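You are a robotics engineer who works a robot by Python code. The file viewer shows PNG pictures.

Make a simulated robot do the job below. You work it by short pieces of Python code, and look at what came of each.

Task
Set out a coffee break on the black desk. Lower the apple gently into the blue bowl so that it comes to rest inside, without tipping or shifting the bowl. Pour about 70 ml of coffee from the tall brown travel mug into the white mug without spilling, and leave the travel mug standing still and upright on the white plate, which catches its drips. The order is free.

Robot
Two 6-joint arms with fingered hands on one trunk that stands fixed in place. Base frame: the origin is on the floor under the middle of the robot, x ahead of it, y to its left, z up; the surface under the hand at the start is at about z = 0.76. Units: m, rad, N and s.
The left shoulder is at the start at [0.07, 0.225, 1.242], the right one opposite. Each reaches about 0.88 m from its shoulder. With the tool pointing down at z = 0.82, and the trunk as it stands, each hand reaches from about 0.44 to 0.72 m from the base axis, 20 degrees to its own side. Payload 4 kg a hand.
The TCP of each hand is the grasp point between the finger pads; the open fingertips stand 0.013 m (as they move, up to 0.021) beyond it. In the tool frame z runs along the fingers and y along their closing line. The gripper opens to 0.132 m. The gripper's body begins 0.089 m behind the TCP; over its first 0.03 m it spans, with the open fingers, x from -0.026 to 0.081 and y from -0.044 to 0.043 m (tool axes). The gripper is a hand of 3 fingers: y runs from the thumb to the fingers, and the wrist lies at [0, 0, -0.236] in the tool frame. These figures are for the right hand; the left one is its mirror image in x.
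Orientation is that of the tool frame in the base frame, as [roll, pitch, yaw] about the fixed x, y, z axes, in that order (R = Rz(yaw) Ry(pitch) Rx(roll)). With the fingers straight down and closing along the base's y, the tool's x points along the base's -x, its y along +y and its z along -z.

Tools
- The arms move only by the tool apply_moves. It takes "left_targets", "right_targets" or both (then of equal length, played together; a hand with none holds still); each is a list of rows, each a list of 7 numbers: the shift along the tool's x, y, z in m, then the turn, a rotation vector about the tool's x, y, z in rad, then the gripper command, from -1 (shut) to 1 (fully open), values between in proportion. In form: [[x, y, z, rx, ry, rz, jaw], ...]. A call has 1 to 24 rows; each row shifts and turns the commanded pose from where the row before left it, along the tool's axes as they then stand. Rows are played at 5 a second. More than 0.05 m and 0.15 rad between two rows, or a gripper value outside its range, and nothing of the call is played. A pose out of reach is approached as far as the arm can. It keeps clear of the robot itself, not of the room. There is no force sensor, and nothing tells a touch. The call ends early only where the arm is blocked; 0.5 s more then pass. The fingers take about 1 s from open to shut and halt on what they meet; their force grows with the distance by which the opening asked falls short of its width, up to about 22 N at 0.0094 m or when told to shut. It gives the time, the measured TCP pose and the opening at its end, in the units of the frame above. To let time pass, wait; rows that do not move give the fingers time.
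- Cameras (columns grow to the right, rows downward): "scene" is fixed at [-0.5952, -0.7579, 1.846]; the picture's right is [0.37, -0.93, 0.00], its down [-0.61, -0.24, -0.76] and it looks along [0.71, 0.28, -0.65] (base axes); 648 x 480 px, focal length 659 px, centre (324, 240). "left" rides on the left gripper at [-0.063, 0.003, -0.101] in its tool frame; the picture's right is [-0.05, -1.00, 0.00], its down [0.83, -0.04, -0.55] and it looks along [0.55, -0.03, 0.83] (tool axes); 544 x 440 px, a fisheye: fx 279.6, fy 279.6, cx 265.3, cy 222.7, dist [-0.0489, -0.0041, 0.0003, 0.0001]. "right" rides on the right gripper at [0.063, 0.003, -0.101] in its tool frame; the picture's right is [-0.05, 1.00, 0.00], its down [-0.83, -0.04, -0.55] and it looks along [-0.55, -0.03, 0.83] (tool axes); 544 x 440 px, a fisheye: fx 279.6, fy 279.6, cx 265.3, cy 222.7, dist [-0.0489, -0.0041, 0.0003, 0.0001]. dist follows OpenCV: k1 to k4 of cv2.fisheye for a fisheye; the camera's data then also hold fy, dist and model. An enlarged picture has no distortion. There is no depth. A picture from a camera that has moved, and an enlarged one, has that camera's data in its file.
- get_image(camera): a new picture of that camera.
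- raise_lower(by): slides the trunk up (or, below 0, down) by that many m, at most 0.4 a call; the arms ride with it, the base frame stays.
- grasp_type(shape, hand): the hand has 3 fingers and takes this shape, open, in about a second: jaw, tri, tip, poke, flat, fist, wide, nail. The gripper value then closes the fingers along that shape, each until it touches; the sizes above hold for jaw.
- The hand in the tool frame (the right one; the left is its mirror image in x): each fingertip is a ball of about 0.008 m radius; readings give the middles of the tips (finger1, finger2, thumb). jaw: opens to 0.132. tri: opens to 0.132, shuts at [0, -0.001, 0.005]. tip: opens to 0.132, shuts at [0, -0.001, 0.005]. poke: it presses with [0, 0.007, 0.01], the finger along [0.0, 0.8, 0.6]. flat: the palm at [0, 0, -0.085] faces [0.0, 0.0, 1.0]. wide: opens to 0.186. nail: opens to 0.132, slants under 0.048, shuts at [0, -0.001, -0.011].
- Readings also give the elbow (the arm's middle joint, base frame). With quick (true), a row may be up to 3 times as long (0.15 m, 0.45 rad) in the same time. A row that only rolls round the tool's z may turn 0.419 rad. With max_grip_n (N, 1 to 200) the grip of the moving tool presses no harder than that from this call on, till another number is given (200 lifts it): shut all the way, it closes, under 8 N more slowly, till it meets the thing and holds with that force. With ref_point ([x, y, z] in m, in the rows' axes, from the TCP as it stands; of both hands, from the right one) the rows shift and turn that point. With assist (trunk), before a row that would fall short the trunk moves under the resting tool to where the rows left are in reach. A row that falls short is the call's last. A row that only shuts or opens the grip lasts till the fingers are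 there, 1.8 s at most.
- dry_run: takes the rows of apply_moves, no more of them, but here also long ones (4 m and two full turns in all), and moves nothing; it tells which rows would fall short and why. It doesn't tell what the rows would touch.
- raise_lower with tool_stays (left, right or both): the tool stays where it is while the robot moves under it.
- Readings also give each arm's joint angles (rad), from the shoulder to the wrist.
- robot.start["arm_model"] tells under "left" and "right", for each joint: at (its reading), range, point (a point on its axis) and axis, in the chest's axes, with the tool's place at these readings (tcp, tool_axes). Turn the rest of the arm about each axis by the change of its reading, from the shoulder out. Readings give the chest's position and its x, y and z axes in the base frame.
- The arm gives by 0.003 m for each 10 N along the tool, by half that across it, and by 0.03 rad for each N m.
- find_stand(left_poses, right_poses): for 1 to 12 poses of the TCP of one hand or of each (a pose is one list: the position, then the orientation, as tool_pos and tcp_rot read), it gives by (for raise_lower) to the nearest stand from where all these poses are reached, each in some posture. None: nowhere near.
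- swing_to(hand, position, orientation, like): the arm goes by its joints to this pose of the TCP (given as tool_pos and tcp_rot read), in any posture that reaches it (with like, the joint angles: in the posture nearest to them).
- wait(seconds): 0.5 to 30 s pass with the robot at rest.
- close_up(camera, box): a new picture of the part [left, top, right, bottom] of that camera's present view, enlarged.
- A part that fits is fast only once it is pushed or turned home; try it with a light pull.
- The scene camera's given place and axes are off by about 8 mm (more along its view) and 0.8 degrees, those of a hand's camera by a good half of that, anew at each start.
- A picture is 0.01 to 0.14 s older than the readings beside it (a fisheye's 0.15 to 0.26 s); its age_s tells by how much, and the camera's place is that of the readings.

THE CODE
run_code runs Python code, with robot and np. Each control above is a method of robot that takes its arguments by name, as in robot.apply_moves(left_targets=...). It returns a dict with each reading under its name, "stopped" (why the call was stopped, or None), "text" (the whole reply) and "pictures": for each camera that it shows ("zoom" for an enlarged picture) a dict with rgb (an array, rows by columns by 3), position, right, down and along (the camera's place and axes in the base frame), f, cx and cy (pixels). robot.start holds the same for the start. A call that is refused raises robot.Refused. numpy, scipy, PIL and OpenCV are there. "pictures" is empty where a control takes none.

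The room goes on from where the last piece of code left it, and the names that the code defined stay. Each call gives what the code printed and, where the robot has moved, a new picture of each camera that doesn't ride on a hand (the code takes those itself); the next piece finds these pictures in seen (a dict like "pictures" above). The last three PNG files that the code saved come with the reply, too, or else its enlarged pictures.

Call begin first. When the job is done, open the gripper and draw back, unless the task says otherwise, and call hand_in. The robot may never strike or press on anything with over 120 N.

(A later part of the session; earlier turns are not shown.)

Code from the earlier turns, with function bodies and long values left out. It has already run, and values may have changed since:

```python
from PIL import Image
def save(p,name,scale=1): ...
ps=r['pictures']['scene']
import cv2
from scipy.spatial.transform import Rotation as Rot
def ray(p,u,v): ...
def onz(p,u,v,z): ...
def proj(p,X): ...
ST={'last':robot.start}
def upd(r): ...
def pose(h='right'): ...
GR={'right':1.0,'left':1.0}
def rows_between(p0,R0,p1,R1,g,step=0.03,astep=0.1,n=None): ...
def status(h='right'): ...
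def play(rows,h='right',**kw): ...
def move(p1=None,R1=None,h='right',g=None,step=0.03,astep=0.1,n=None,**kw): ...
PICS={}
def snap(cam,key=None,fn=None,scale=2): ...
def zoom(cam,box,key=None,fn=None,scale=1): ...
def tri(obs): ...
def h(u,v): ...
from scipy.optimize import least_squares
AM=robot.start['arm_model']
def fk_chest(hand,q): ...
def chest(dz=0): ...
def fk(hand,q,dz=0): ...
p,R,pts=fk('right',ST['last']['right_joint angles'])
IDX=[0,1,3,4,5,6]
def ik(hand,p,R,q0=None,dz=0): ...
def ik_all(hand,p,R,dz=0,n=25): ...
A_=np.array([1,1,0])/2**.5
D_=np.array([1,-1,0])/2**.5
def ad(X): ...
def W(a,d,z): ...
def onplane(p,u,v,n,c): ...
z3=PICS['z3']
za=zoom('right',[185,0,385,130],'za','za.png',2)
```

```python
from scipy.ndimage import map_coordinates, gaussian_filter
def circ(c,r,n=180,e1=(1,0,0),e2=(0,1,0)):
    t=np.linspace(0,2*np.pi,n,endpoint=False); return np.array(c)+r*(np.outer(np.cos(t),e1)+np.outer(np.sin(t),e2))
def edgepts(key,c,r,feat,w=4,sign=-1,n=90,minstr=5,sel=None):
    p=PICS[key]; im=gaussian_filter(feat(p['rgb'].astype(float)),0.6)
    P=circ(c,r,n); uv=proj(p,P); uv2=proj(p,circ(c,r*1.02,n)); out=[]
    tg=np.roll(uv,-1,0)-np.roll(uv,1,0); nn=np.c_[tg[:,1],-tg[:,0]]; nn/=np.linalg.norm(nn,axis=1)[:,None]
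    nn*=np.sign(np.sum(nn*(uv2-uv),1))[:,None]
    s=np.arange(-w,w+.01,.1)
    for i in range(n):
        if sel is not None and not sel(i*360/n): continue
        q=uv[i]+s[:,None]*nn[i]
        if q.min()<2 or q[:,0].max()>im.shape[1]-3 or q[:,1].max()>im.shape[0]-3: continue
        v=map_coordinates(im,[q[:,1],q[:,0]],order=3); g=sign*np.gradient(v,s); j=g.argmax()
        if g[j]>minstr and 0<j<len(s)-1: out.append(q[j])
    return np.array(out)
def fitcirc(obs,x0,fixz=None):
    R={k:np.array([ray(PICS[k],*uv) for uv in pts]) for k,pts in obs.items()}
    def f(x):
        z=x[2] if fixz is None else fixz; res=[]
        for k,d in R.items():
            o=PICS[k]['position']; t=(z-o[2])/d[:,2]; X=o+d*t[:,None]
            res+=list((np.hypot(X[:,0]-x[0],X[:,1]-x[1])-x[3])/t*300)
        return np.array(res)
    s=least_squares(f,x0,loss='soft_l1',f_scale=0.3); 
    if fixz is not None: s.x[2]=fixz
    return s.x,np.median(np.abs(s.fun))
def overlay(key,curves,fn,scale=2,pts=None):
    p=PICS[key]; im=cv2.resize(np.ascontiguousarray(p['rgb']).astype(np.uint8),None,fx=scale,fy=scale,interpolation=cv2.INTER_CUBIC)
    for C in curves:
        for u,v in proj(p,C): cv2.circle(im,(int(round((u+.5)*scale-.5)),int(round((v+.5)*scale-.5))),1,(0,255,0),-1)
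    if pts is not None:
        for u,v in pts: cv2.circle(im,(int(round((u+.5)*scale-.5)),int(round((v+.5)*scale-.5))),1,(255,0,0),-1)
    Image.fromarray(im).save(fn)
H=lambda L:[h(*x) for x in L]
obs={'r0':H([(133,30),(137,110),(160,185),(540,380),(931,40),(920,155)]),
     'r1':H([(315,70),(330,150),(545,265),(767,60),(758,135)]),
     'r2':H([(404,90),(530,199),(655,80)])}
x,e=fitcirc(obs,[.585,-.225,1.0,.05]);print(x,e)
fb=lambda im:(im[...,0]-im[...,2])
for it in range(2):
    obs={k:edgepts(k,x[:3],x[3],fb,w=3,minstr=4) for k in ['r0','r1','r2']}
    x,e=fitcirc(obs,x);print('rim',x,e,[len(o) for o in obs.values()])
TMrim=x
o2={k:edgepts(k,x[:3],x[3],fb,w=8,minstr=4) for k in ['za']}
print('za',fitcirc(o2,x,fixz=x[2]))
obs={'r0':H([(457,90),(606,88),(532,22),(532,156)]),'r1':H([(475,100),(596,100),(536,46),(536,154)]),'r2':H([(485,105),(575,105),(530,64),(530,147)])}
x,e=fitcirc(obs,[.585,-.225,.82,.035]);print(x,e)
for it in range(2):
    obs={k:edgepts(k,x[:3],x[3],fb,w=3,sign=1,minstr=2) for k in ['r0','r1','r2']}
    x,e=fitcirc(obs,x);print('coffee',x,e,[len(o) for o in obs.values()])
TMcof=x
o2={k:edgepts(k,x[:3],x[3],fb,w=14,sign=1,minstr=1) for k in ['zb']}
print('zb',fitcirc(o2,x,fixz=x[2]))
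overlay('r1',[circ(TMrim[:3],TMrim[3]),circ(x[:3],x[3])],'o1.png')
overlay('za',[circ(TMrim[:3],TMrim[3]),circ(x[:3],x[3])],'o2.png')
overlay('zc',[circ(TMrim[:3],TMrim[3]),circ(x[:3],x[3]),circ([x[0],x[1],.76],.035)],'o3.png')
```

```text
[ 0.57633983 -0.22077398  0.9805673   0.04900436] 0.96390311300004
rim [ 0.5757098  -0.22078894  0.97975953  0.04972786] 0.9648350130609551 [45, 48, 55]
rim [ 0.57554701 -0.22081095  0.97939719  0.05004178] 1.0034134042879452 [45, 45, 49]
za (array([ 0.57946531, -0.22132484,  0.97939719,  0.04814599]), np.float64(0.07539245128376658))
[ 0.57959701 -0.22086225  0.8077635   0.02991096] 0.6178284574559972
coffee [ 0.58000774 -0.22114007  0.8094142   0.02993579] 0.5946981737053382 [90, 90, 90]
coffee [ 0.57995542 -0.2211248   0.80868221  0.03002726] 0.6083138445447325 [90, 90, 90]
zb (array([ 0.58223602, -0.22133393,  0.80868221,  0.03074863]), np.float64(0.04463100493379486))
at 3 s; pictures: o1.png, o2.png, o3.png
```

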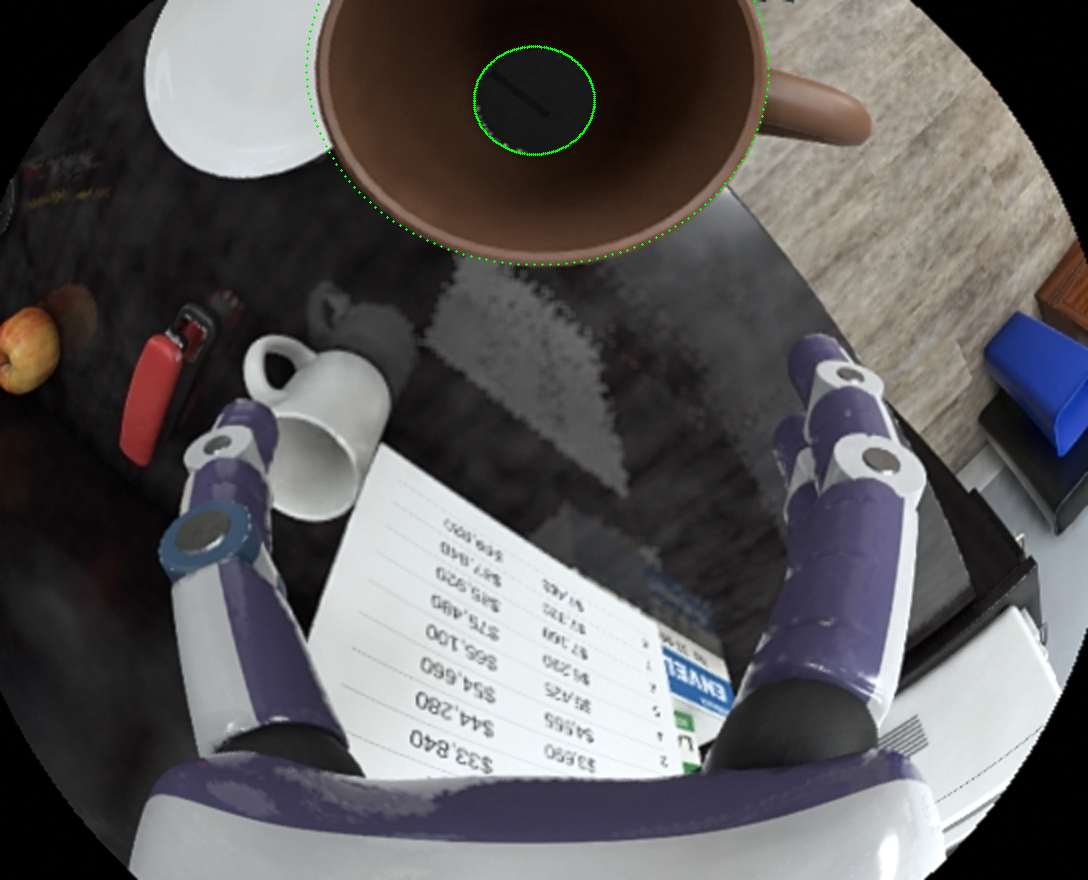

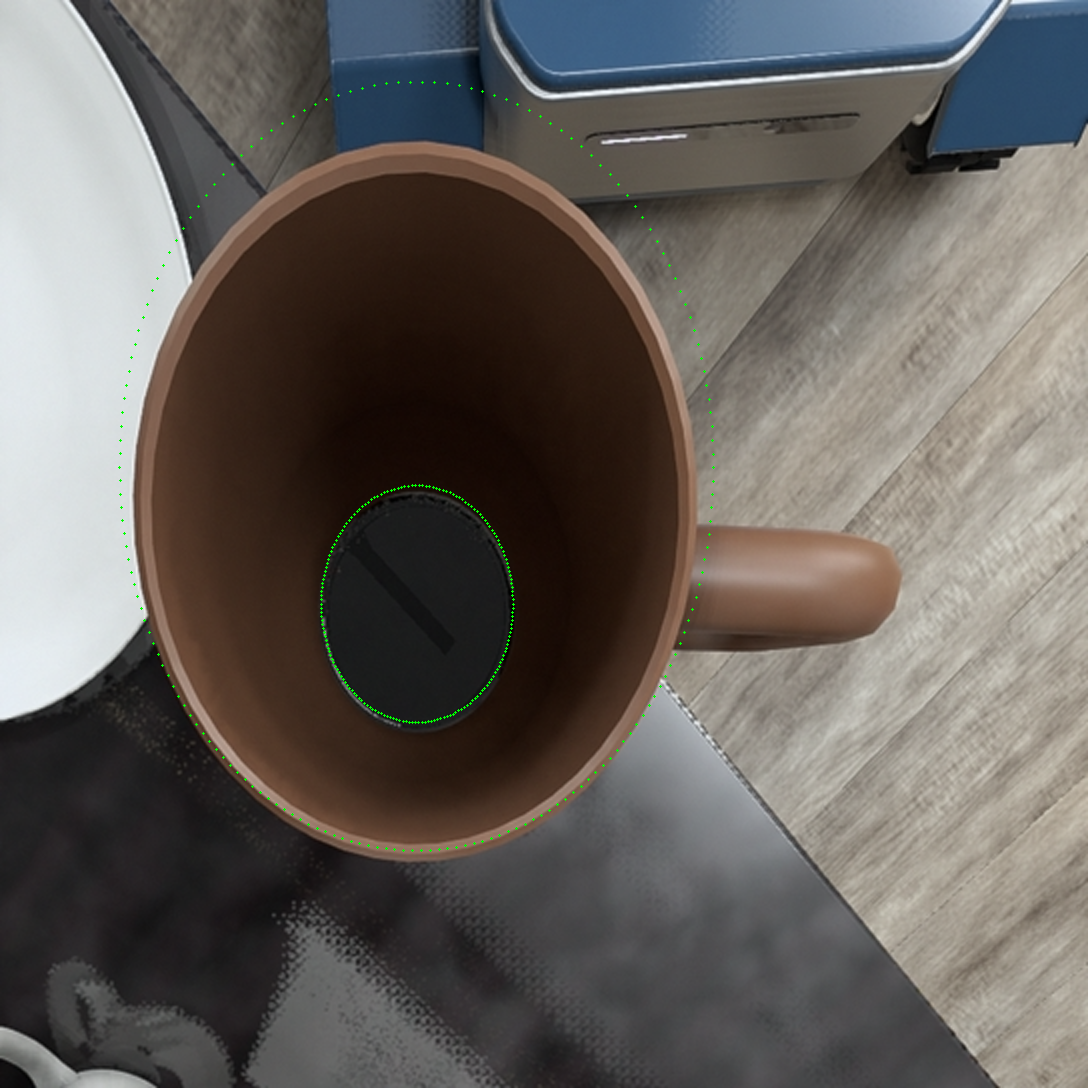

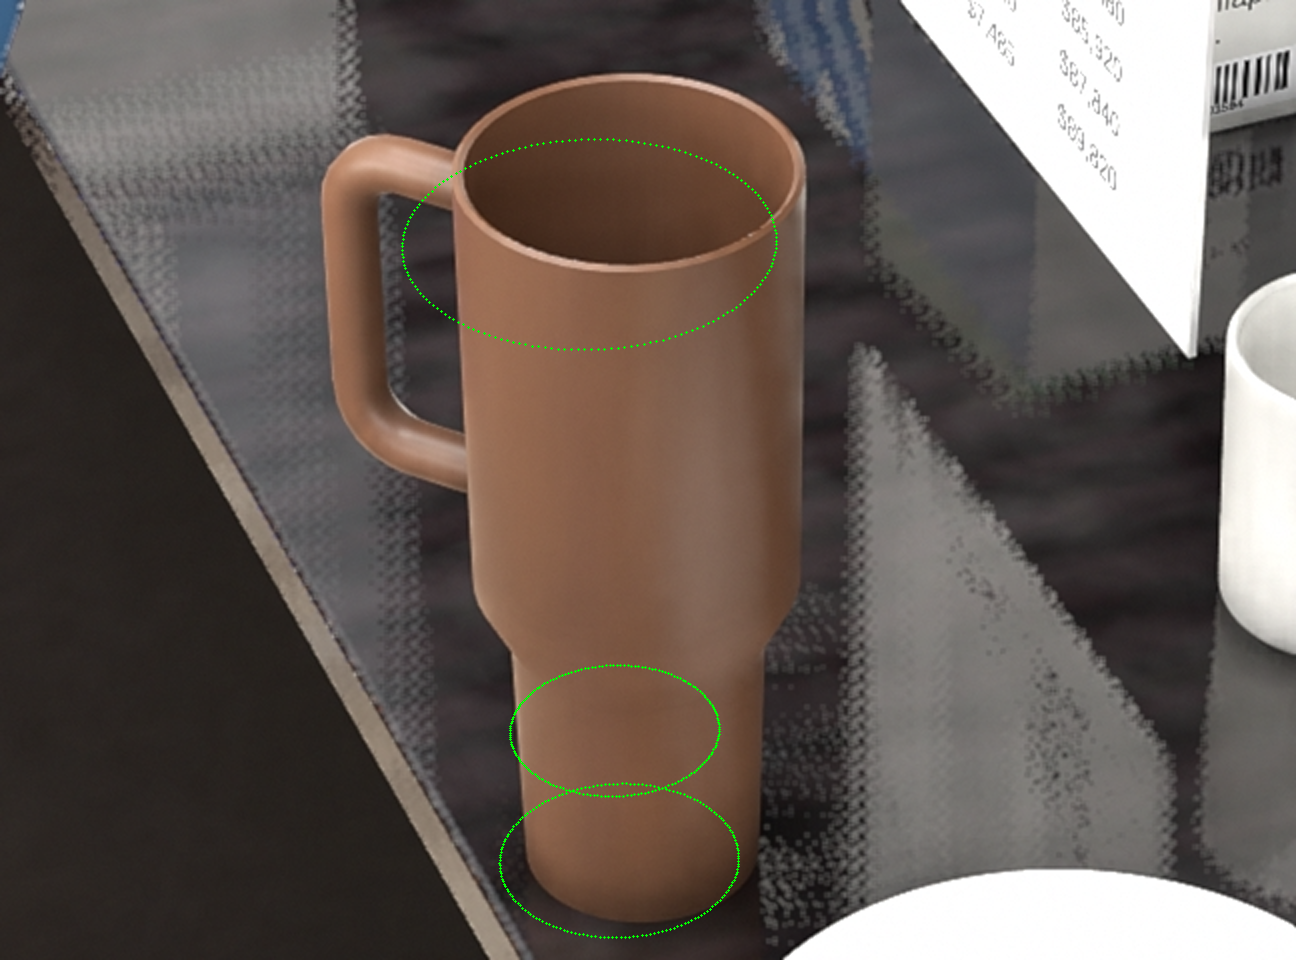

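```python
obs={'zc':H([(527,868),(545,895),(590,916),(640,922),(690,916),(735,895),(757,865)])}
xb,e=fitcirc(obs,[.59,-.225,.76,.033],fixz=0.762);print('bottom',xb,e)
pts=H([(454,175),(805,168),(630,72),(630,271),(505,105),(755,103),(510,245),(755,238)])
for z in [.98,.985,.99,.995,1.0,1.005]:
    x,e=fitcirc({'zc':pts},[.59,-.225,z,.047],fixz=z);print(z,x.round(4),round(e,3))
p=PICS['zc']
def sil(u,v,c):
    d=ray(p,*h(u,v));o=p['position']; dh=d[:2];t=((c-o[:2])@dh)/(dh@dh);X=o+d*t;return round(np.linalg.norm(X[:2]-c),4),round(X[2],4)
for uv in [(455,200),(805,200),(465,430),(803,430),(473,590),(801,590),(512,655),(765,650),(519,760),(762,760),(526,850),(759,850)]:
    print(uv,sil(*uv,xb[:2]))
```

```text
bottom [ 0.58630141 -0.2259093   0.762       0.03526933] 0.04761509087778483
0.98 [ 0.6106 -0.2175  0.98    0.048 ] 0.061
0.985 [ 0.6036 -0.2206  0.985   0.0477] 0.061
0.99 [ 0.5966 -0.2237  0.99    0.0474] 0.061
0.995 [ 0.5897 -0.2268  0.995   0.0472] 0.061
1.0 [ 0.5827 -0.23    1.      0.0469] 0.061
1.005 [ 0.5758 -0.2331  1.005   0.0466] 0.061
(455, 200) (np.float64(0.0445), np.float64(0.9896))
(805, 200) (np.float64(0.049), np.float64(0.9868))
(465, 430) (np.float64(0.0452), np.float64(0.9142))
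(803, 430) (np.float64(0.048), np.float64(0.9111))
(473, 590) (np.float64(0.0454), np.float64(0.8588))
(801, 590) (np.float64(0.0471), np.float64(0.8554))
(512, 655) (np.float64(0.0354), np.float64(0.8347))
(765, 650) (np.float64(0.0367), np.float64(0.8338))
(519, 760) (np.float64(0.0349), np.float64(0.7961))
(762, 760) (np.float64(0.0354), np.float64(0.7933))
(526, 850) (np.float64(0.0341), np.float64(0.7621))
(759, 850) (np.float64(0.0342), np.float64(0.7593))
at 3 s; pictures: none, as the robot has not moved
```

```python
def settle(t=0.5): return upd(robot.wait(seconds=t))
TOOL={}
def look(key,cam='right',fn=None,scale=2):
    p=snap(cam,key,fn,scale); TOOL[key]=pose(cam); return p
def zoom_at(cam,X,half,key,fn=None,scale=2,ref=None):
    p=ref if ref is not None else snap(cam)
    u,v=proj(p,X)[0]; Hh,Ww=p['rgb'].shape[:2]
    box=[max(0,u-half),max(0,v-half),min(Ww,u+half),min(Hh,v+half)]
    z=zoom(cam,box,key,fn,scale)
    if cam!='scene': TOOL[key]=pose(cam)
    return z
settle(); look('c0')
p0,R0=pose()
Rz=lambda t:Rot.from_rotvec([0,0,t]).as_matrix()
Rx=lambda t:Rot.from_rotvec([t,0,0]).as_matrix()
Ry=lambda t:Rot.from_rotvec([0,t,0]).as_matrix()
Rd=np.diag([-1.,1,-1])
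move([0.62,-0.26,1.10],Rd@Rz(np.pi/2),astep=0.14); settle(); look('c1',fn='c1.png')
move([0.56,-0.30,1.10],Rd@Rz(np.pi-0.01),astep=0.14); settle(); look('c2',fn='c2.png')
```

```text
t 6.5 right pos [0.6203, -0.2601, 1.1023] rot [3.139, -0.004, 1.565] gap 0.1317 q [2.447, 0.086, 0.0, 1.351, -0.068, -1.073, -0.017] elb [0.2999, -0.2541, 1.4679] chest [0.024, 0.0003, 1.2413] stopped None
t 9.8 right pos [0.5622, -0.3008, 1.0985] rot [-3.14, -0.003, 0.015] gap 0.1317 q [2.611, 0.225, 0.0, 1.63, -0.232, -0.96, 1.573] elb [0.2551, -0.2961, 1.4979] chest [0.0239, 0.0002, 1.2413] stopped None
at 10 s; pictures: scene, c1.png, c2.png
```

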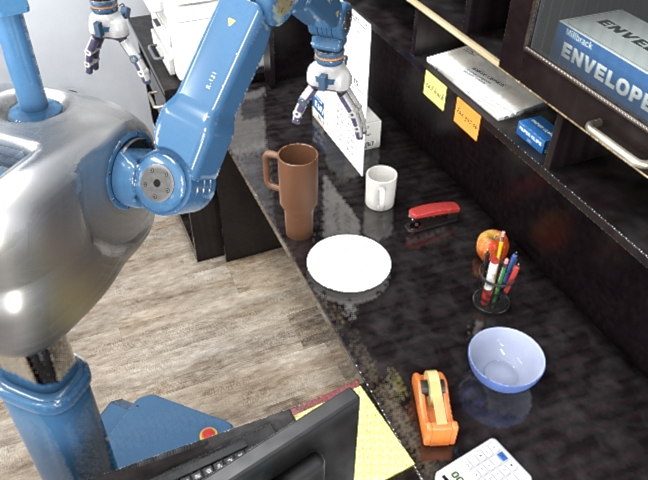

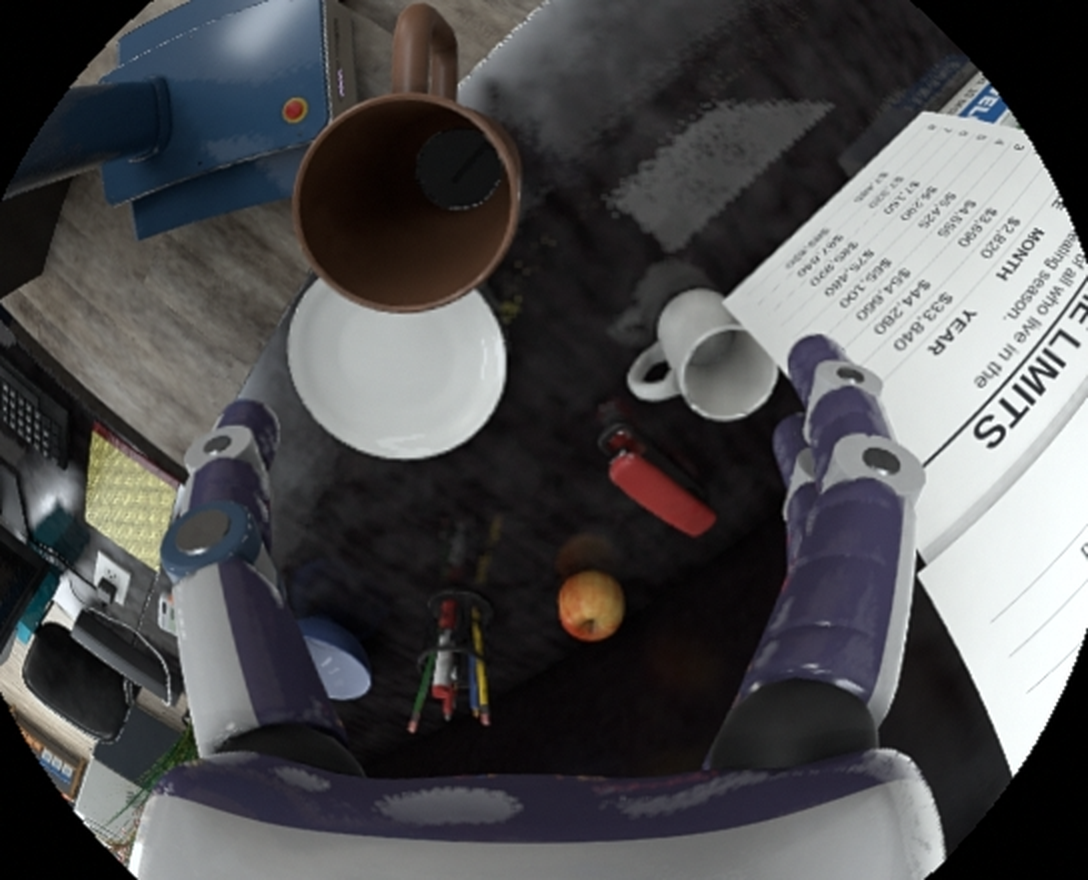

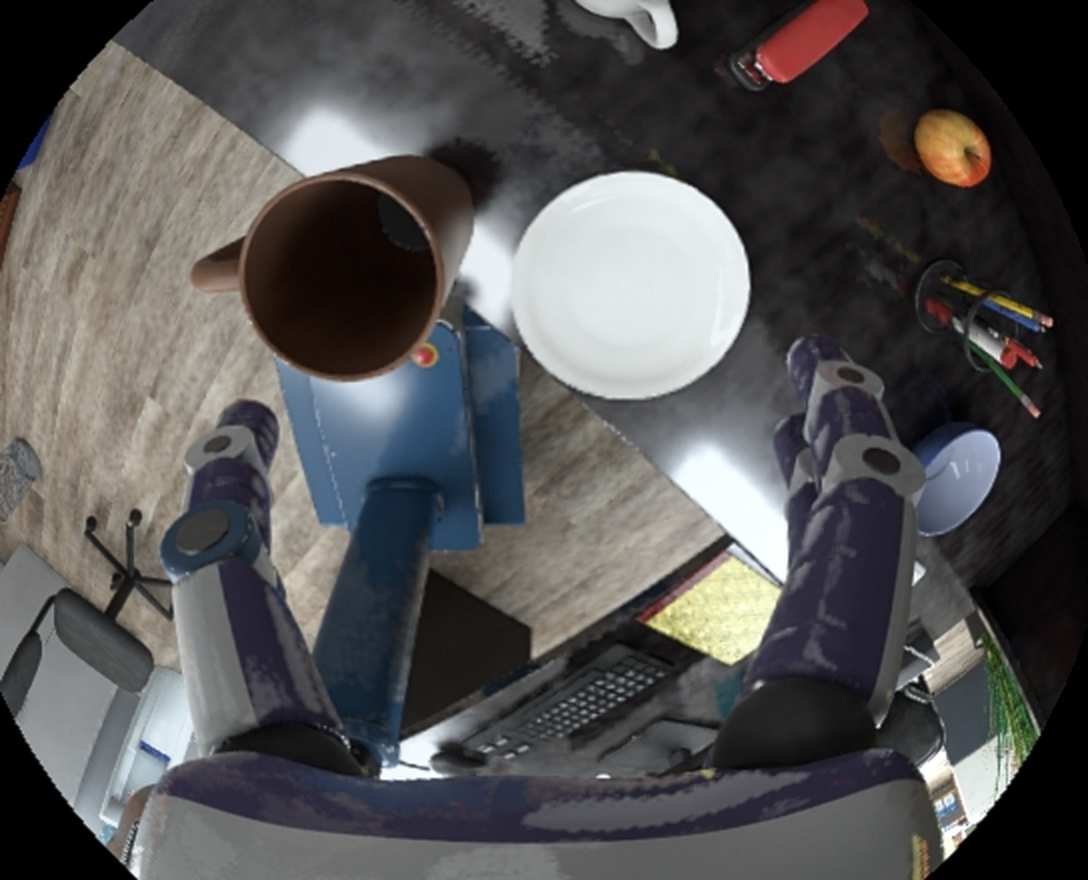

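```python
def ori(yaw,pitch,roll=0):
    y,f,r=np.radians([yaw,pitch,roll])
    z=np.array([np.cos(f)*np.cos(y),np.cos(f)*np.sin(y),-np.sin(f)]);x=np.array([np.sin(f)*np.cos(y),np.sin(f)*np.sin(y),np.cos(f)])
    return np.c_[x,np.cross(z,x),z]@Rz(r)
DATA=[([2.049,0,0,1.155,0,-.876,-1.571],[0.6584,-0.2248,0.9392],[3.141,-0.001,-3.14]),
([2.314,-0.002,0,1.122,0.002,-1.176,-1.569],[0.6583,-0.2252,1.0989],[3.141,-0.003,-3.14]),
([2.447,0.086,0,1.351,-0.068,-1.073,-0.017],[0.6203,-0.2601,1.1023],[3.139,-0.004,1.565]),
([2.611,0.225,0,1.63,-0.232,-0.96,1.573],[0.5622,-0.3008,1.0985],[-3.14,-0.003,0.015])]
for q,p,e in DATA:
    pp,RR,pts=fk('right',q); R=Rot.from_euler('xyz',e).as_matrix()
    print((np.array(p)-pp).round(4),Rot.from_matrix(R@RR.T).as_rotvec().round(4), pts[3].round(3))
```

```text
[ 0.0176 -0.0002 -0.0126] [0.0004 0.0191 0.0014] [ 0.37  -0.225  1.363]
[ 0.0206 -0.0016 -0.0132] [-0.0001  0.0191  0.0027] [ 0.328 -0.224  1.438]
[ 0.0203 -0.0005 -0.0121] [-0.0013  0.0199  0.0013] [ 0.299 -0.252  1.469]
[ 0.0213 -0.002  -0.0111] [-0.0001  0.0196  0.0022] [ 0.255 -0.297  1.498]
at 10 s; pictures: none, as the robot has not moved
```

```python
RC=Ry(0.0194)
def fk(hand,q,dz=0):
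    c,C=chest(dz); p,R,pts=fk_chest(hand,q); return RC@(c+C@p), RC@C@R, (pts@C.T+c)@RC.T
def show(name,p,R,dzs=(0,-.1,-.2),hand='right'):
    for dz in dzs:
        S=ik_all(hand,np.array(p),R,dz,n=10)
        print(name,'dz',dz,'none' if not S else '')
        for q in S:
            pts=fk(hand,q,dz)[2]; print('    ',q.round(2),'elbow adz',ad(pts[3]),'wrist',ad(pts[5]))
import time;t=time.time()
show('apple45',[.675,-.695,.80],ori(-38,45))
show('apple35',[.675,-.695,.80],ori(-38,35))
show('bowl80',[.32,-.787,.81],ori(-60,80))
show('bowl60',[.32,-.787,.81],ori(-60,60))
for y in (30,45,60): show('tm%d'%y,[.583,-.223,.885],ori(y,0))
show('pour',W(.16,.81,.90),ori(-45,0,-80))
print(time.time()-t)
```

```text
apple45 dz 0 
     [ 1.24  0.62  0.    0.33  0.49 -0.19  1.28] elbow adz [-0.057  0.525  1.122] wrist [-0.035  0.803  0.967]
     [ 1.24  0.62  0.    0.33 -2.65  0.19 -1.86] elbow adz [-0.057  0.525  1.122] wrist [-0.035  0.803  0.967]
apple45 dz -0.1 
     [ 1.77  0.73  0.    0.86  2.51  0.08 -1.07] elbow adz [-0.074  0.547  1.153] wrist [-0.035  0.803  0.967]
     [ 1.77  0.73  0.    0.86 -0.63 -0.08  2.07] elbow adz [-0.074  0.547  1.153] wrist [-0.035  0.803  0.967]
apple45 dz -0.2 
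     [ 2.1   0.8   0.    1.02  2.09  0.24 -0.83] elbow adz [-0.108  0.535  1.124] wrist [-0.035  0.803  0.967]
     [ 2.1   0.8   0.    1.02 -1.06 -0.24  2.31] elbow adz [-0.108  0.535  1.124] wrist [-0.035  0.803  0.967]
apple35 dz 0 
     [ 1.31  0.62  0.    0.55 -0.22  0.18  1.96] elbow adz [-0.051  0.53   1.137] wrist [-0.038  0.777  0.935]
apple35 dz -0.1 
     [1.77 0.74 0.   0.99 0.07 0.24 1.37] elbow adz [-0.077  0.547  1.154] wrist [-0.038  0.777  0.935]
apple35 dz -0.2 
     [2.13 0.84 0.   1.17 0.66 0.24 0.55] elbow adz [-0.122  0.534  1.125] wrist [-0.038  0.777  0.935]
     [ 2.13  0.84  0.    1.17 -2.48 -0.24 -2.59] elbow adz [-0.122  0.534  1.125] wrist [-0.038  0.777  0.935]
bowl80 dz 0 
     [ 2.04  1.39  0.    0.93  2.48  0.66 -1.41] elbow adz [-0.27   0.497  1.239] wrist [-0.32   0.743  1.043]
     [ 2.04  1.39  0.    0.93 -0.66 -0.66  1.73] elbow adz [-0.27   0.497  1.239] wrist [-0.32   0.743  1.043]
bowl80 dz -0.1 none
bowl80 dz -0.2 none
bowl60 dz 0 none
bowl60 dz -0.1 none
bowl60 dz -0.2 none
tm30 dz 0 
     [ 1.57  0.38  0.    1.69 -0.91  1.66  1.46] elbow adz [0.034 0.521 1.203] wrist [0.026 0.509 0.885]
     [ 1.57  0.38  0.    1.69  2.23 -1.66 -1.68] elbow adz [0.034 0.521 1.203] wrist [0.026 0.509 0.885]
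tm30 dz -0.1 
     [ 1.91  0.55  0.    1.98 -1.03  1.49  1.37] elbow adz [-0.022  0.534  1.199] wrist [0.026 0.509 0.885]
     [ 1.91  0.55  0.    1.98  2.11 -1.49 -1.77] elbow adz [-0.022  0.534  1.199] wrist [0.026 0.509 0.885]
tm30 dz -0.2 
     [ 2.31  0.79  0.    2.19 -1.1   1.15  1.3 ] elbow adz [-0.123  0.52   1.166] wrist [0.026 0.509 0.885]
     [ 2.31  0.79  0.    2.19  2.04 -1.15 -1.84] elbow adz [-0.123  0.52   1.166] wrist [0.026 0.509 0.885]
tm45 dz 0 
     [ 1.56  0.46  0.    1.51 -1.25  1.57  1.61] elbow adz [0.01  0.531 1.201] wrist [0.018 0.57  0.885]
     [ 1.56  0.46  0.    1.51  1.89 -1.57 -1.54] elbow adz [0.01  0.531 1.201] wrist [0.018 0.57  0.885]
tm45 dz -0.1 
     [ 1.92  0.64  0.    1.8  -1.4   1.37  1.57] elbow adz [-0.049  0.54   1.195] wrist [0.018 0.57  0.885]
     [ 1.92  0.64  0.    1.8   1.74 -1.37 -1.57] elbow adz [-0.049  0.54   1.195] wrist [0.018 0.57  0.885]
tm45 dz -0.2 
     [ 2.31  0.86  0.    2.   -1.55  1.04  1.64] elbow adz [-0.142  0.521  1.156] wrist [0.018 0.57  0.885]
     [ 2.31  0.86  0.    2.    1.6  -1.04 -1.5 ] elbow adz [-0.142  0.521  1.156] wrist [0.018 0.57  0.885]
tm60 dz 0 
     [ 1.51  0.47  0.    1.26 -1.51  1.59  1.81] elbow adz [0.005 0.53  1.187] wrist [0.026 0.631 0.885]
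     [ 1.51  0.47  0.    1.26  1.63 -1.59 -1.34] elbow adz [0.005 0.53  1.187] wrist [0.026 0.631 0.885]
tm60 dz -0.1 
     [ 1.87  0.61  0.    1.57 -1.68  1.43  1.81] elbow adz [-0.04   0.541  1.183] wrist [0.026 0.631 0.885]
     [ 1.87  0.61  0.    1.57  1.46 -1.43 -1.33] elbow adz [-0.04   0.541  1.183] wrist [0.026 0.631 0.885]
tm60 dz -0.2 
     [ 2.23  0.77  0.    1.76 -1.84  1.21  1.95] elbow adz [-0.11   0.526  1.153] wrist [0.026 0.631 0.885]
     [ 2.23  0.77  0.    1.76  1.3  -1.21 -1.2 ] elbow adz [-0.11   0.526  1.153] wrist [0.026 0.631 0.885]
pour dz 0 
     [1.56 0.15 0.   1.29 0.65 1.36 0.03] elbow adz [0.097 0.485 1.2  ] wrist [0.16  0.574 0.9  ]
pour dz -0.1 
     [ 1.87  0.19  0.    1.58  0.61  1.38 -0.02] elbow adz [0.083 0.489 1.198] wrist [0.16  0.574 0.9  ]
pour dz -0.2 
     [ 2.16  0.23  0.    1.75  0.6   1.33 -0.14] elbow adz [0.051 0.474 1.183] wrist [0.16  0.574 0.9  ]
     [ 2.16  0.23  0.    1.75 -2.54 -1.33  3.  ] elbow adz [0.051 0.474 1.183] wrist [0.16  0.574 0.9  ]
12.583773374557495
at 10 s; pictures: none, as the robot has not moved
```

```python
def path(wps,hand='right',q0=None,dz=0,start=None,step=0.04,astep=0.15,verbose=True):
    p0,R0=pose(hand) if start is None else start; q=np.array(ST['last'][hand+'_joint angles'] if q0 is None else q0)
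    for p1,R1 in wps:
        p1=np.array(p1);rv=Rot.from_matrix(R0.T@R1).as_rotvec()
        n=max(1,int(np.ceil(max(np.linalg.norm(p1-p0)/step,np.linalg.norm(rv)/astep)))); emax=0;dq=0
        for i in range(1,n+1):
            qn,e=ik(hand,p0+(p1-p0)*i/n,R0@Rot.from_rotvec(rv*i/n).as_matrix(),q,dz); emax=max(e,emax);dq=max(dq,np.abs(qn-q).max());q=qn
        pts=fk(hand,q,dz)[2]
        if verbose: print(ad(p1),'q',q.round(2),'err %.4f dq %.2f'%(emax,dq),'elb',ad(pts[3]),'wr',ad(pts[5]))
        p0,R0=p1,R1
    return q
path([(W(0.05,0.70,1.06),ori(-40,65)),(W(-0.08,0.74,1.02),ori(-50,60)),(W(-0.2,0.74,1.0),ori(-70,62)),(W(-0.3,0.76,0.95),ori(-80,68)),(W(-0.33,0.783,0.92),ori(-80,80)),(W(-0.33,0.783,0.81),ori(-80,80))])
```

```text
[0.05 0.7  1.06] q [ 2.85  0.88  0.    1.99 -1.55 -0.87  2.95] err 0.0000 dq 0.26 elb [-0.204  0.465  1.427] wr [0.041 0.6   1.274]
[-0.08  0.74  1.02] q [ 2.97  1.38  0.    1.88 -1.96 -1.29  2.93] err 0.0332 dq 0.24 elb [-0.287  0.479  1.295] wr [-0.025  0.645  1.222]
[-0.2   0.74  1.  ] q [ 2.97  1.48  0.    1.63 -1.96 -1.5   2.97] err 0.0640 dq 0.08 elb [-0.295  0.477  1.262] wr [-0.082  0.707  1.201]
[-0.3   0.76  0.95] q [ 2.92  1.57  0.    1.15 -1.79 -1.38  2.64] err 0.0667 dq 0.16 elb [-0.3    0.474  1.233] wr [-0.22   0.776  1.166]
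[-0.33   0.783  0.92 ] q [ 2.81  1.57  0.    0.89 -1.46 -1.25  2.29] err 0.0432 dq 0.19 elb [-0.3    0.474  1.23 ] wr [-0.306  0.783  1.151]
[-0.33   0.783  0.81 ] q [ 2.87  1.81  0.    0.93 -1.71 -1.07  2.35] err 0.0144 dq 0.39 elb [-0.309  0.452  1.158] wr [-0.306  0.749  1.043]
at 10 s; pictures: none, as the robot has not moved
```

```python
for dz in (0,0.05):
    print('dz',dz)
    p0,R0=pose()
    path([(W(0.08,0.66,1.08),ori(-20,55)),(W(0.03,0.74,0.98),ori(-45,45)),(W(-0.08,0.76,0.97),ori(-70,45)),(W(-0.2,0.74,0.95),ori(-95,50)),(W(-0.3,0.76,0.93),ori(-105,62)),(W(-0.33,0.783,0.90),ori(-105,75)),(W(-0.33,0.783,0.81),ori(-105,75))],dz=dz,start=(p0+[0,0,dz],R0))
```

```text
dz 0
[0.08 0.66 1.08] q [ 2.97  0.95  0.    2.21 -1.87 -0.84  2.95] err 0.0121 dq 0.44 elb [-0.232  0.458  1.417] wr [0.04  0.538 1.271]
[0.03 0.74 0.98] q [ 2.97  1.77  0.    2.12 -2.62 -1.27  3.  ] err 0.0227 dq 0.22 elb [-0.304  0.461  1.172] wr [-0.004  0.566  1.144]
[-0.08  0.76  0.97] q [ 2.97  1.86  0.    1.98 -2.74 -1.52  3.  ] err 0.0484 dq 0.10 elb [-0.303  0.453  1.145] wr [-0.022  0.601  1.114]
[-0.2   0.74  0.95] q [ 2.97  1.64  0.    1.55 -2.14 -1.53  3.  ] err 0.0812 dq 0.29 elb [-0.302  0.471  1.213] wr [-0.109  0.717  1.149]
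[-0.3   0.76  0.93] q [ 2.97  1.65  0.    1.18 -1.97 -1.45  3.  ] err 0.0713 dq 0.13 elb [-0.302  0.47   1.209] wr [-0.213  0.769  1.143]
[-0.33   0.783  0.9  ] q [ 2.75  1.57  0.    1.01 -1.61 -1.2   2.91] err 0.0292 dq 0.23 elb [-0.301  0.473  1.228] wr [-0.274  0.774  1.126]
[-0.33   0.783  0.81 ] q [ 2.97  1.86  0.    0.98 -1.97 -1.17  2.9 ] err 0.0070 dq 0.23 elb [-0.303  0.452  1.143] wr [-0.277  0.752  1.038]
dz 0.05
[0.08 0.66 1.08] q [ 2.94  1.22  0.    2.24 -2.09 -0.95  2.93] err 0.0000 dq 0.49 elb [-0.268  0.479  1.391] wr [0.023 0.537 1.273]
[0.03 0.74 0.98] q [ 2.97  2.03  0.    2.07 -2.82 -1.28  2.87] err 0.0234 dq 0.33 elb [-0.295  0.432  1.143] wr [-0.004  0.563  1.142]
[-0.08  0.76  0.97] q [ 2.97  2.02  0.    1.93 -2.86 -1.49  3.  ] err 0.0327 dq 0.11 elb [-0.296  0.434  1.148] wr [-0.023  0.598  1.124]
[-0.2   0.74  0.95] q [ 2.97  1.81  0.    1.56 -2.36 -1.52  3.  ] err 0.0769 dq 0.25 elb [-0.303  0.458  1.209] wr [-0.106  0.7    1.141]
[-0.3   0.76  0.93] q [ 2.97  1.76  0.    1.17 -2.07 -1.38  3.  ] err 0.0680 dq 0.15 elb [-0.303  0.463  1.225] wr [-0.218  0.759  1.143]
[-0.33   0.783  0.9  ] q [ 2.57  1.57  0.    1.06 -1.55 -1.    2.96] err 0.0222 dq 0.36 elb [-0.302  0.472  1.273] wr [-0.277  0.755  1.128]
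[-0.33   0.783  0.81 ] q [ 2.97  1.96  0.    0.95 -2.06 -1.07  2.9 ] err 0.0121 dq 0.36 elb [-0.299  0.442  1.164] wr [-0.279  0.735  1.04 ]
at 10 s; pictures: none, as the robot has not moved
```

```python
def T(*o): 
    X,e=tri([(k,*h(u,v)) if k not in('z1','z2') else (k,u,v) for k,u,v in o]); return X,ad(X),e
print('yellow',T(('c1',487,722),('c2',1050,322),('z2',308,53)))
print('green',T(('c1',412,728),('c2',1037,413),('z2',317,118)))
print('apple',T(('c1',591,606),('c2',952,148),('r2',83,307)))
print('cupbase',T(('c1',461,610),('c2',940,297)))
print('stapler',T(('c1',710,525),('c2',862,8),('r2',184,400)))
def wr(w,R): return (np.array(w)+0.236*R[:,2],R)
wps=[wr((0.47,-0.33,1.24),ori(-25,60)),wr((0.46,-0.40,1.17),ori(-55,50)),wr((0.42,-0.50,1.16),ori(-95,50,-20)),wr((0.36,-0.63,1.14),ori(-105,62,-40))]
for dz in (0,):
    path(wps,dz=dz)
```

```text
yellow (array([ 0.5499, -0.7141,  0.9293]), array([-0.116,  0.894,  0.929]), [0.0013, 0.0092, 0.0105])
green (array([ 0.466 , -0.7358,  0.9295]), array([-0.191,  0.85 ,  0.93 ]), [0.0024, 0.0081, 0.0105])
apple (array([ 0.6574, -0.6096,  0.8589]), array([0.034, 0.896, 0.859]), [0.0005, 0.0056, 0.0061])
cupbase (array([ 0.5203, -0.6563,  0.8204]), array([-0.096,  0.832,  0.82 ]), [0.002, 0.002])
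stapler (array([ 0.7586, -0.5264,  0.8489]), array([0.164, 0.909, 0.849]), [0.0053, 0.0146, 0.0093])
[0.139 0.677 1.036] q [ 2.66  0.53  0.    2.   -1.54 -0.47  3.  ] err 0.0061 dq 0.41 elb [-0.093  0.454  1.47 ] wr [0.1   0.573 1.245]
[0.016 0.758 0.989] q [ 2.6   0.91  0.    1.75 -1.62 -0.76  3.  ] err 0.0552 dq 0.11 elb [-0.18   0.498  1.392] wr [0.019 0.667 1.21 ]
[-0.173  0.748  0.979] q [ 2.97  1.61  0.    1.76 -2.27 -1.63  3.  ] err 0.0386 dq 0.68 elb [-0.301  0.472  1.221] wr [-0.06   0.672  1.161]
[-0.287  0.755  0.932] q [ 2.83  1.57  0.    1.36 -2.   -1.43  2.63] err 0.0342 dq 0.17 elb [-0.3    0.474  1.23 ] wr [-0.164  0.744  1.13 ]
at 10 s; pictures: none, as the robot has not moved
```

```python
wA=[wr((0.42,-0.225,1.31),ori(0,80)),wr((0.42,-0.225,1.31),ori(0,25))]
q=path(wA)
wB=[wr((0.46,-0.33,1.20),ori(-30,35)),wr((0.47,-0.40,1.15),ori(-55,45)),wr((0.44,-0.50,1.14),ori(-95,48)),wr((0.37,-0.63,1.13),ori(-105,60))]
q=path(wB,q0=q,start=wA[-1])
def rows_path(wps,hand='right',g=None,step=0.03,astep=0.1):
    p0,R0=pose(hand); rows=[]
    for p1,R1 in wps:
        rows+=rows_between(p0,R0,np.array(p1),R1,GR[hand] if g is None else g,step,astep); p0,R0=np.array(p1),R1
    return rows
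print(robot.dry_run(right_targets=rows_path(wA+wB,step=1,astep=1))['text'])
```

```text
[0.167 0.485 1.078] q [ 2.91  0.    0.    2.24 -0.   -0.48  1.57] err 0.0000 dq 0.17 elb [-0.015  0.304  1.545] wr [0.138 0.456 1.31 ]
[0.289 0.607 1.21 ] q [2.91 0.   0.   2.24 0.   0.49 1.57] err 0.0092 dq 0.16 elb [-0.015  0.304  1.545] wr [0.138 0.456 1.31 ]
[0.142 0.745 1.065] q [2.57 0.55 0.   2.05 0.61 0.74 0.81] err 0.0000 dq 0.19 elb [-0.085  0.471  1.451] wr [0.092 0.558 1.2  ]
[0.021 0.78  0.983] q [2.44 0.77 0.   1.89 0.93 0.84 0.67] err 0.0000 dq 0.08 elb [-0.126  0.508  1.394] wr [0.05  0.615 1.15 ]
[-0.163  0.766  0.965] q [2.61 1.24 0.   1.76 1.06 1.32 0.62] err 0.0000 dq 0.11 elb [-0.251  0.498  1.314] wr [-0.042  0.665  1.14 ]
[-0.286  0.766  0.926] q [2.8  1.57 0.   1.37 1.11 1.39 0.22] err 0.0261 dq 0.33 elb [-0.301  0.473  1.229] wr [-0.163  0.74   1.122]
right hand would fall short: row 2, 6 (row 2: joint 1 at its end (1 is at the shoulder); short by 0.099 m and 0.436 rad; the last pose is in reach with the trunk moved by -0.5 m; with assist the robot looks for a place from which the rows are in reach)
right fingertips at the last pose, as now bent (base frame): [[0.262, -0.736, 0.929], [0.267, -0.716, 0.917], [0.408, -0.764, 0.925]]
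at 10 s; pictures: scene
```

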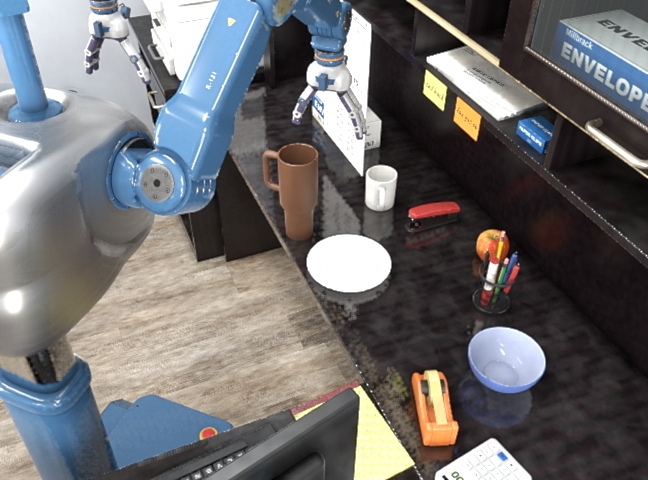

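```python
def dense(wps,hand='right',ref=(0,0,-0.236),step=0.03,astep=0.1,start=None):
    p0,R0=pose(hand) if start is None else start; ref=np.array(ref); out=[]
    for p1,R1 in wps:
        p1=np.array(p1,float);rv=Rot.from_matrix(R0.T@R1).as_rotvec(); w0=p0+R0@ref; w1=p1+R1@ref
        n=max(1,int(np.ceil(max(np.linalg.norm(p1-p0)/step,np.linalg.norm(w1-w0)/step,np.linalg.norm(rv)/astep))))
        for i in range(1,n+1):
            R=R0@Rot.from_rotvec(rv*i/n).as_matrix(); out.append((w0+(w1-w0)*i/n-R@ref,R))
        p0,R0=p1,R1
    return out
def torows(P,hand='right',g=None):
    return rows_path(P,hand,g,step=1,astep=1)
def go(wps,hand='right',ref=(0,0,-0.236),step=0.03,astep=0.1,dry=False,**kw):
    rows=torows(dense(wps,hand,ref,step,astep),hand)
    t=robot.dry_run(**{hand+'_targets':rows[:24]})['text']
    if dry or 'short' in t: 
        print(len(rows),'rows; DRY:',t); return None
    r=play(rows,hand,**kw); status(hand); return r
wA=[wr((0.44,-0.225,1.31),ori(0,80)),wr((0.44,-0.225,1.31),ori(0,25))]
r=go(wA)
```

```text
t 14.4 right pos [0.6501, -0.2229, 1.2104] rot [3.131, -1.137, 0.008] gap 0.1317 q [2.866, -0.019, 0.0, 2.176, 0.007, 0.466, 1.581] elb [0.186, -0.2151, 1.5403] chest [0.0241, 0.0005, 1.2412] stopped None
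at 14 s; pictures: scene
```

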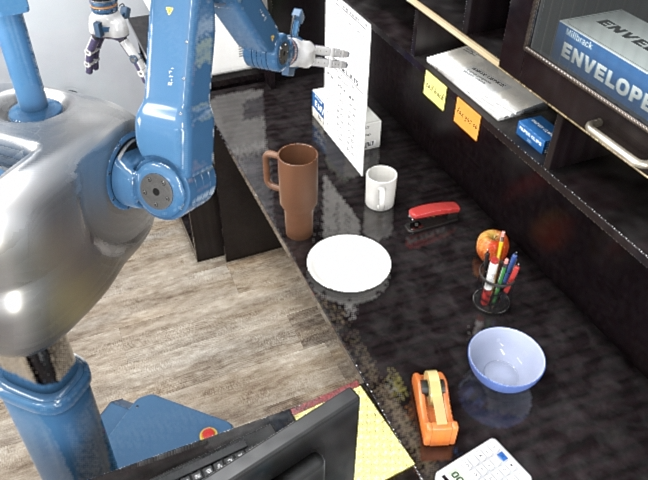

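```python
settle(); look('c3',fn='c3.png')
r=go([(W(0.17,0.70,1.06),ori(-25,40))]); settle(); look('c4',fn='c4.png')
zoom_at('right',[.775,-.375,.82],50,'c4m','c4m.png',ref=PICS['c4'])
```

```text
t 17.0 right pos [0.617, -0.3742, 1.0608] rot [3.141, -0.876, -0.431] gap 0.1317 q [2.594, 0.408, 0.0, 2.114, 0.663, 0.625, 0.86] elb [0.2495, -0.353, 1.4807] chest [0.0241, 0.0004, 1.2412] stopped None
at 17 s; pictures: scene, c3.png, c4.png, c4m.png
```

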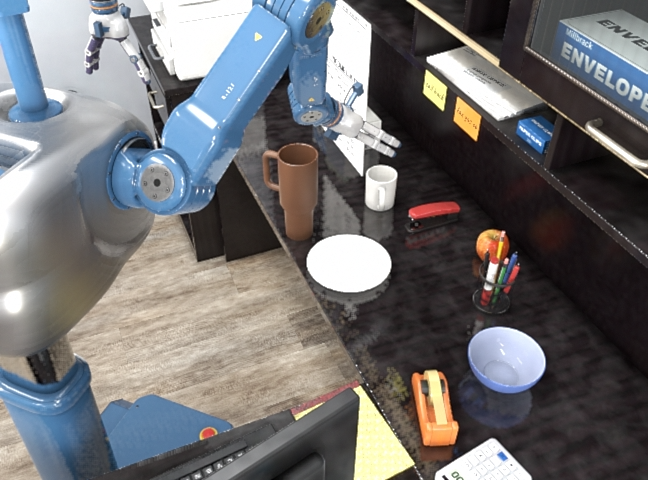

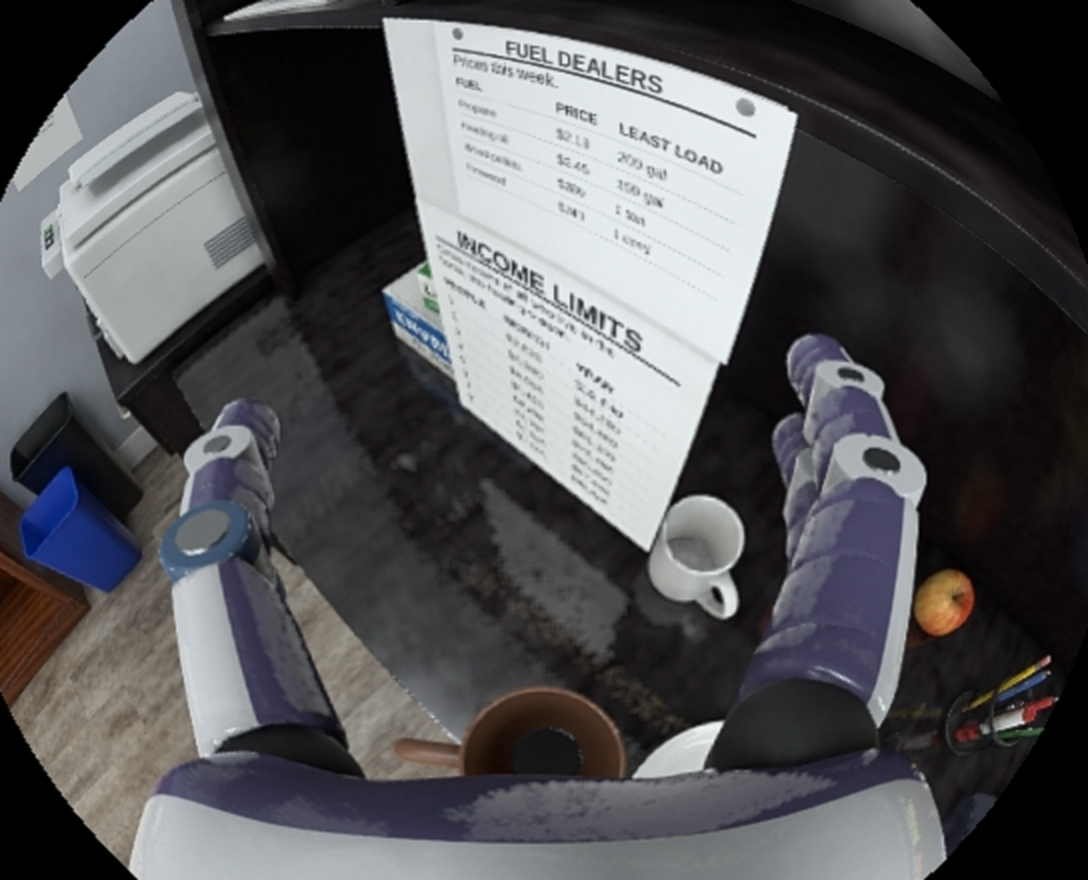

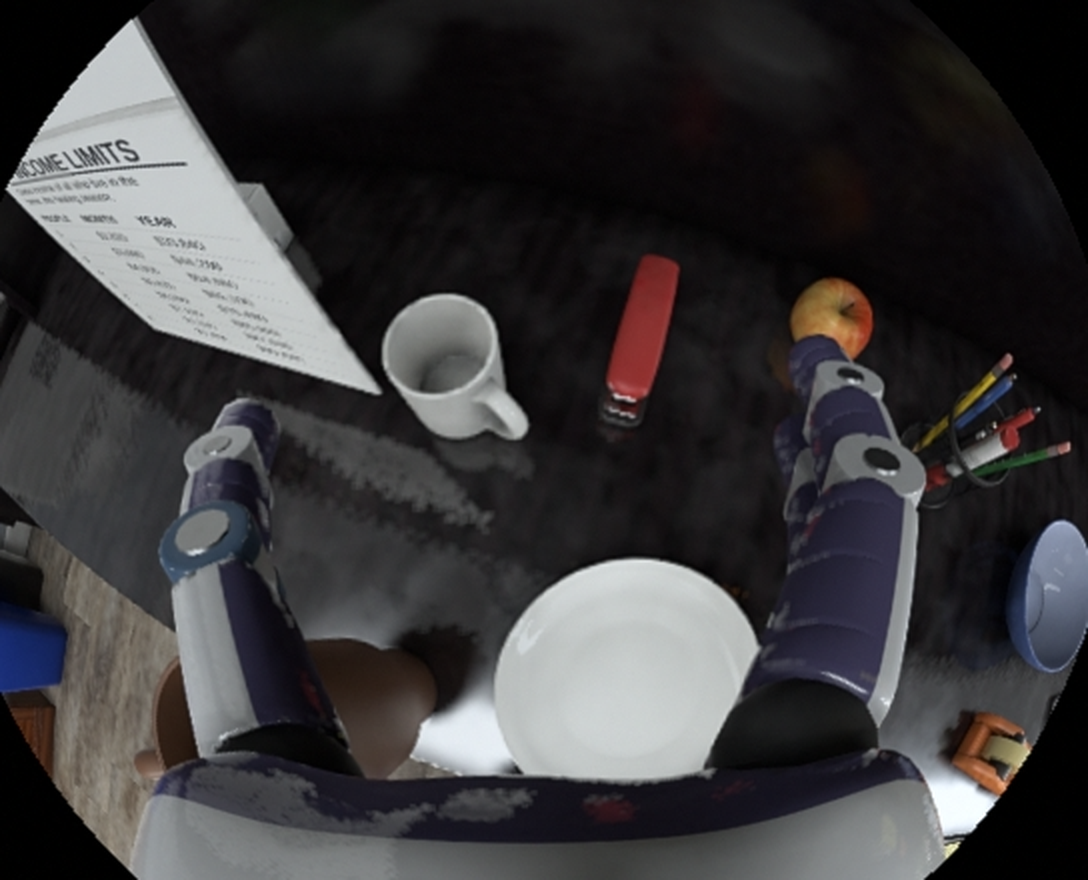

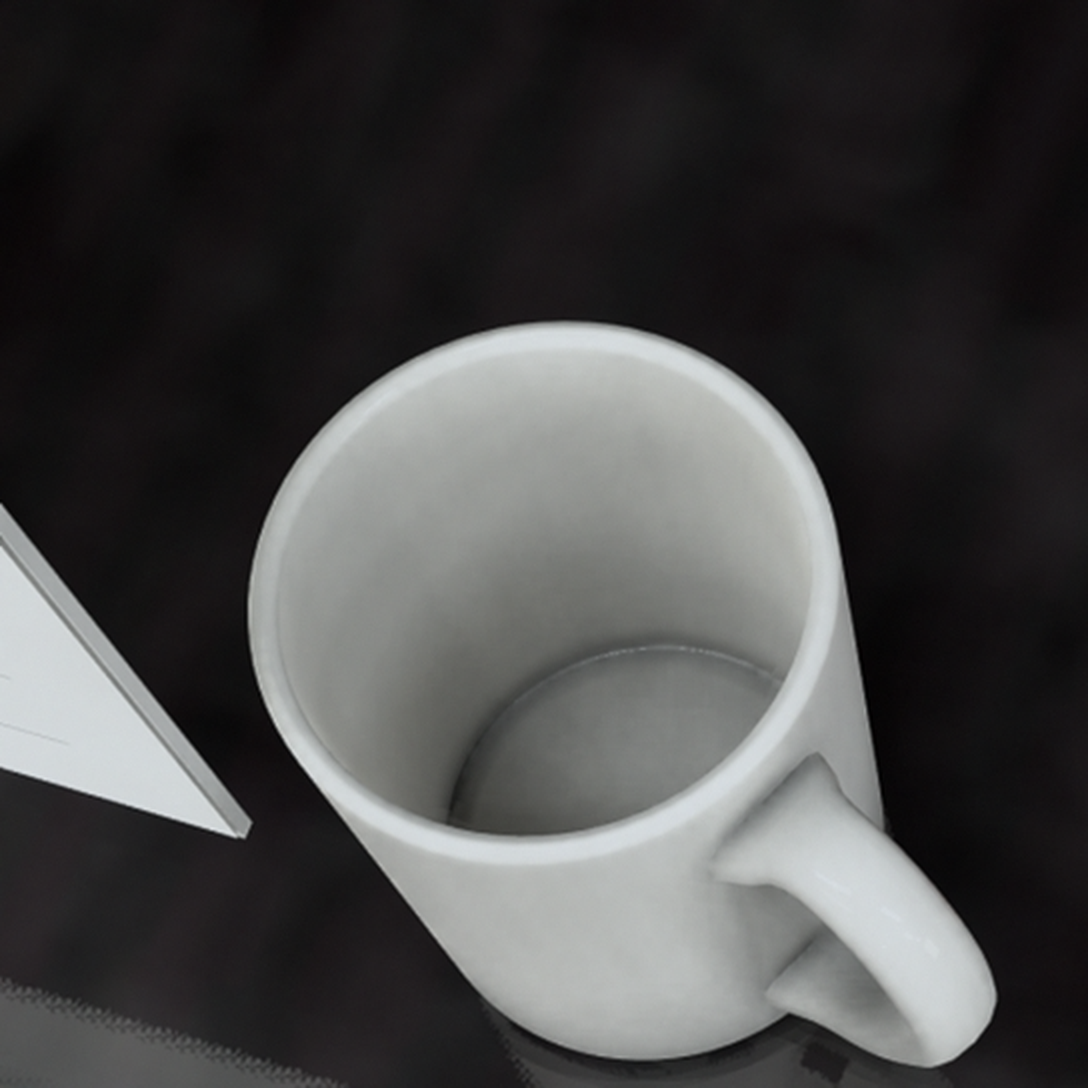

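```python
zz=PICS['c4m']; d=ray(zz,*h(243,837)); print((proj(PICS['c4'],zz['position']+d)+.5)*2-.5, zz['position'],PICS['c4']['position'],zz['along'],PICS['c4']['along'])
r=go([wr((0.47,-0.40,1.16),ori(-55,42))]); settle(); look('c5',fn='c5.png')
r=go([wr((0.44,-0.50,1.16),ori(-95,42))]); settle(); look('c6',fn='c6.png')
zoom_at('right',[.32,-.787,.80],75,'c6b','c6b.png',ref=PICS['c6'])
```

```text
[[380.97961905 395.09259726]] [ 0.5811 -0.3618  1.1735] [ 0.5811 -0.3618  1.1735] [ 0.2695 -0.0903 -0.9587] [ 0.2695 -0.0903 -0.9587]
t 19.9 right pos [0.5701, -0.5458, 1.002] rot [3.135, -0.839, -0.957] gap 0.1317 q [2.468, 0.782, 0.0, 1.892, 0.899, 0.885, 0.658] elb [0.2366, -0.4495, 1.4027] chest [0.024, 0.0004, 1.2412] stopped None
t 22.4 right pos [0.427, -0.6771, 1.0019] rot [3.138, -0.839, -1.661] gap 0.1317 q [2.679, 1.257, 0.0, 1.765, 0.983, 1.428, 0.59] elb [0.1396, -0.5317, 1.3176] chest [0.024, 0.0007, 1.2412] stopped None
at 23 s; pictures: scene, c5.png, c6.png, c6b.png
```

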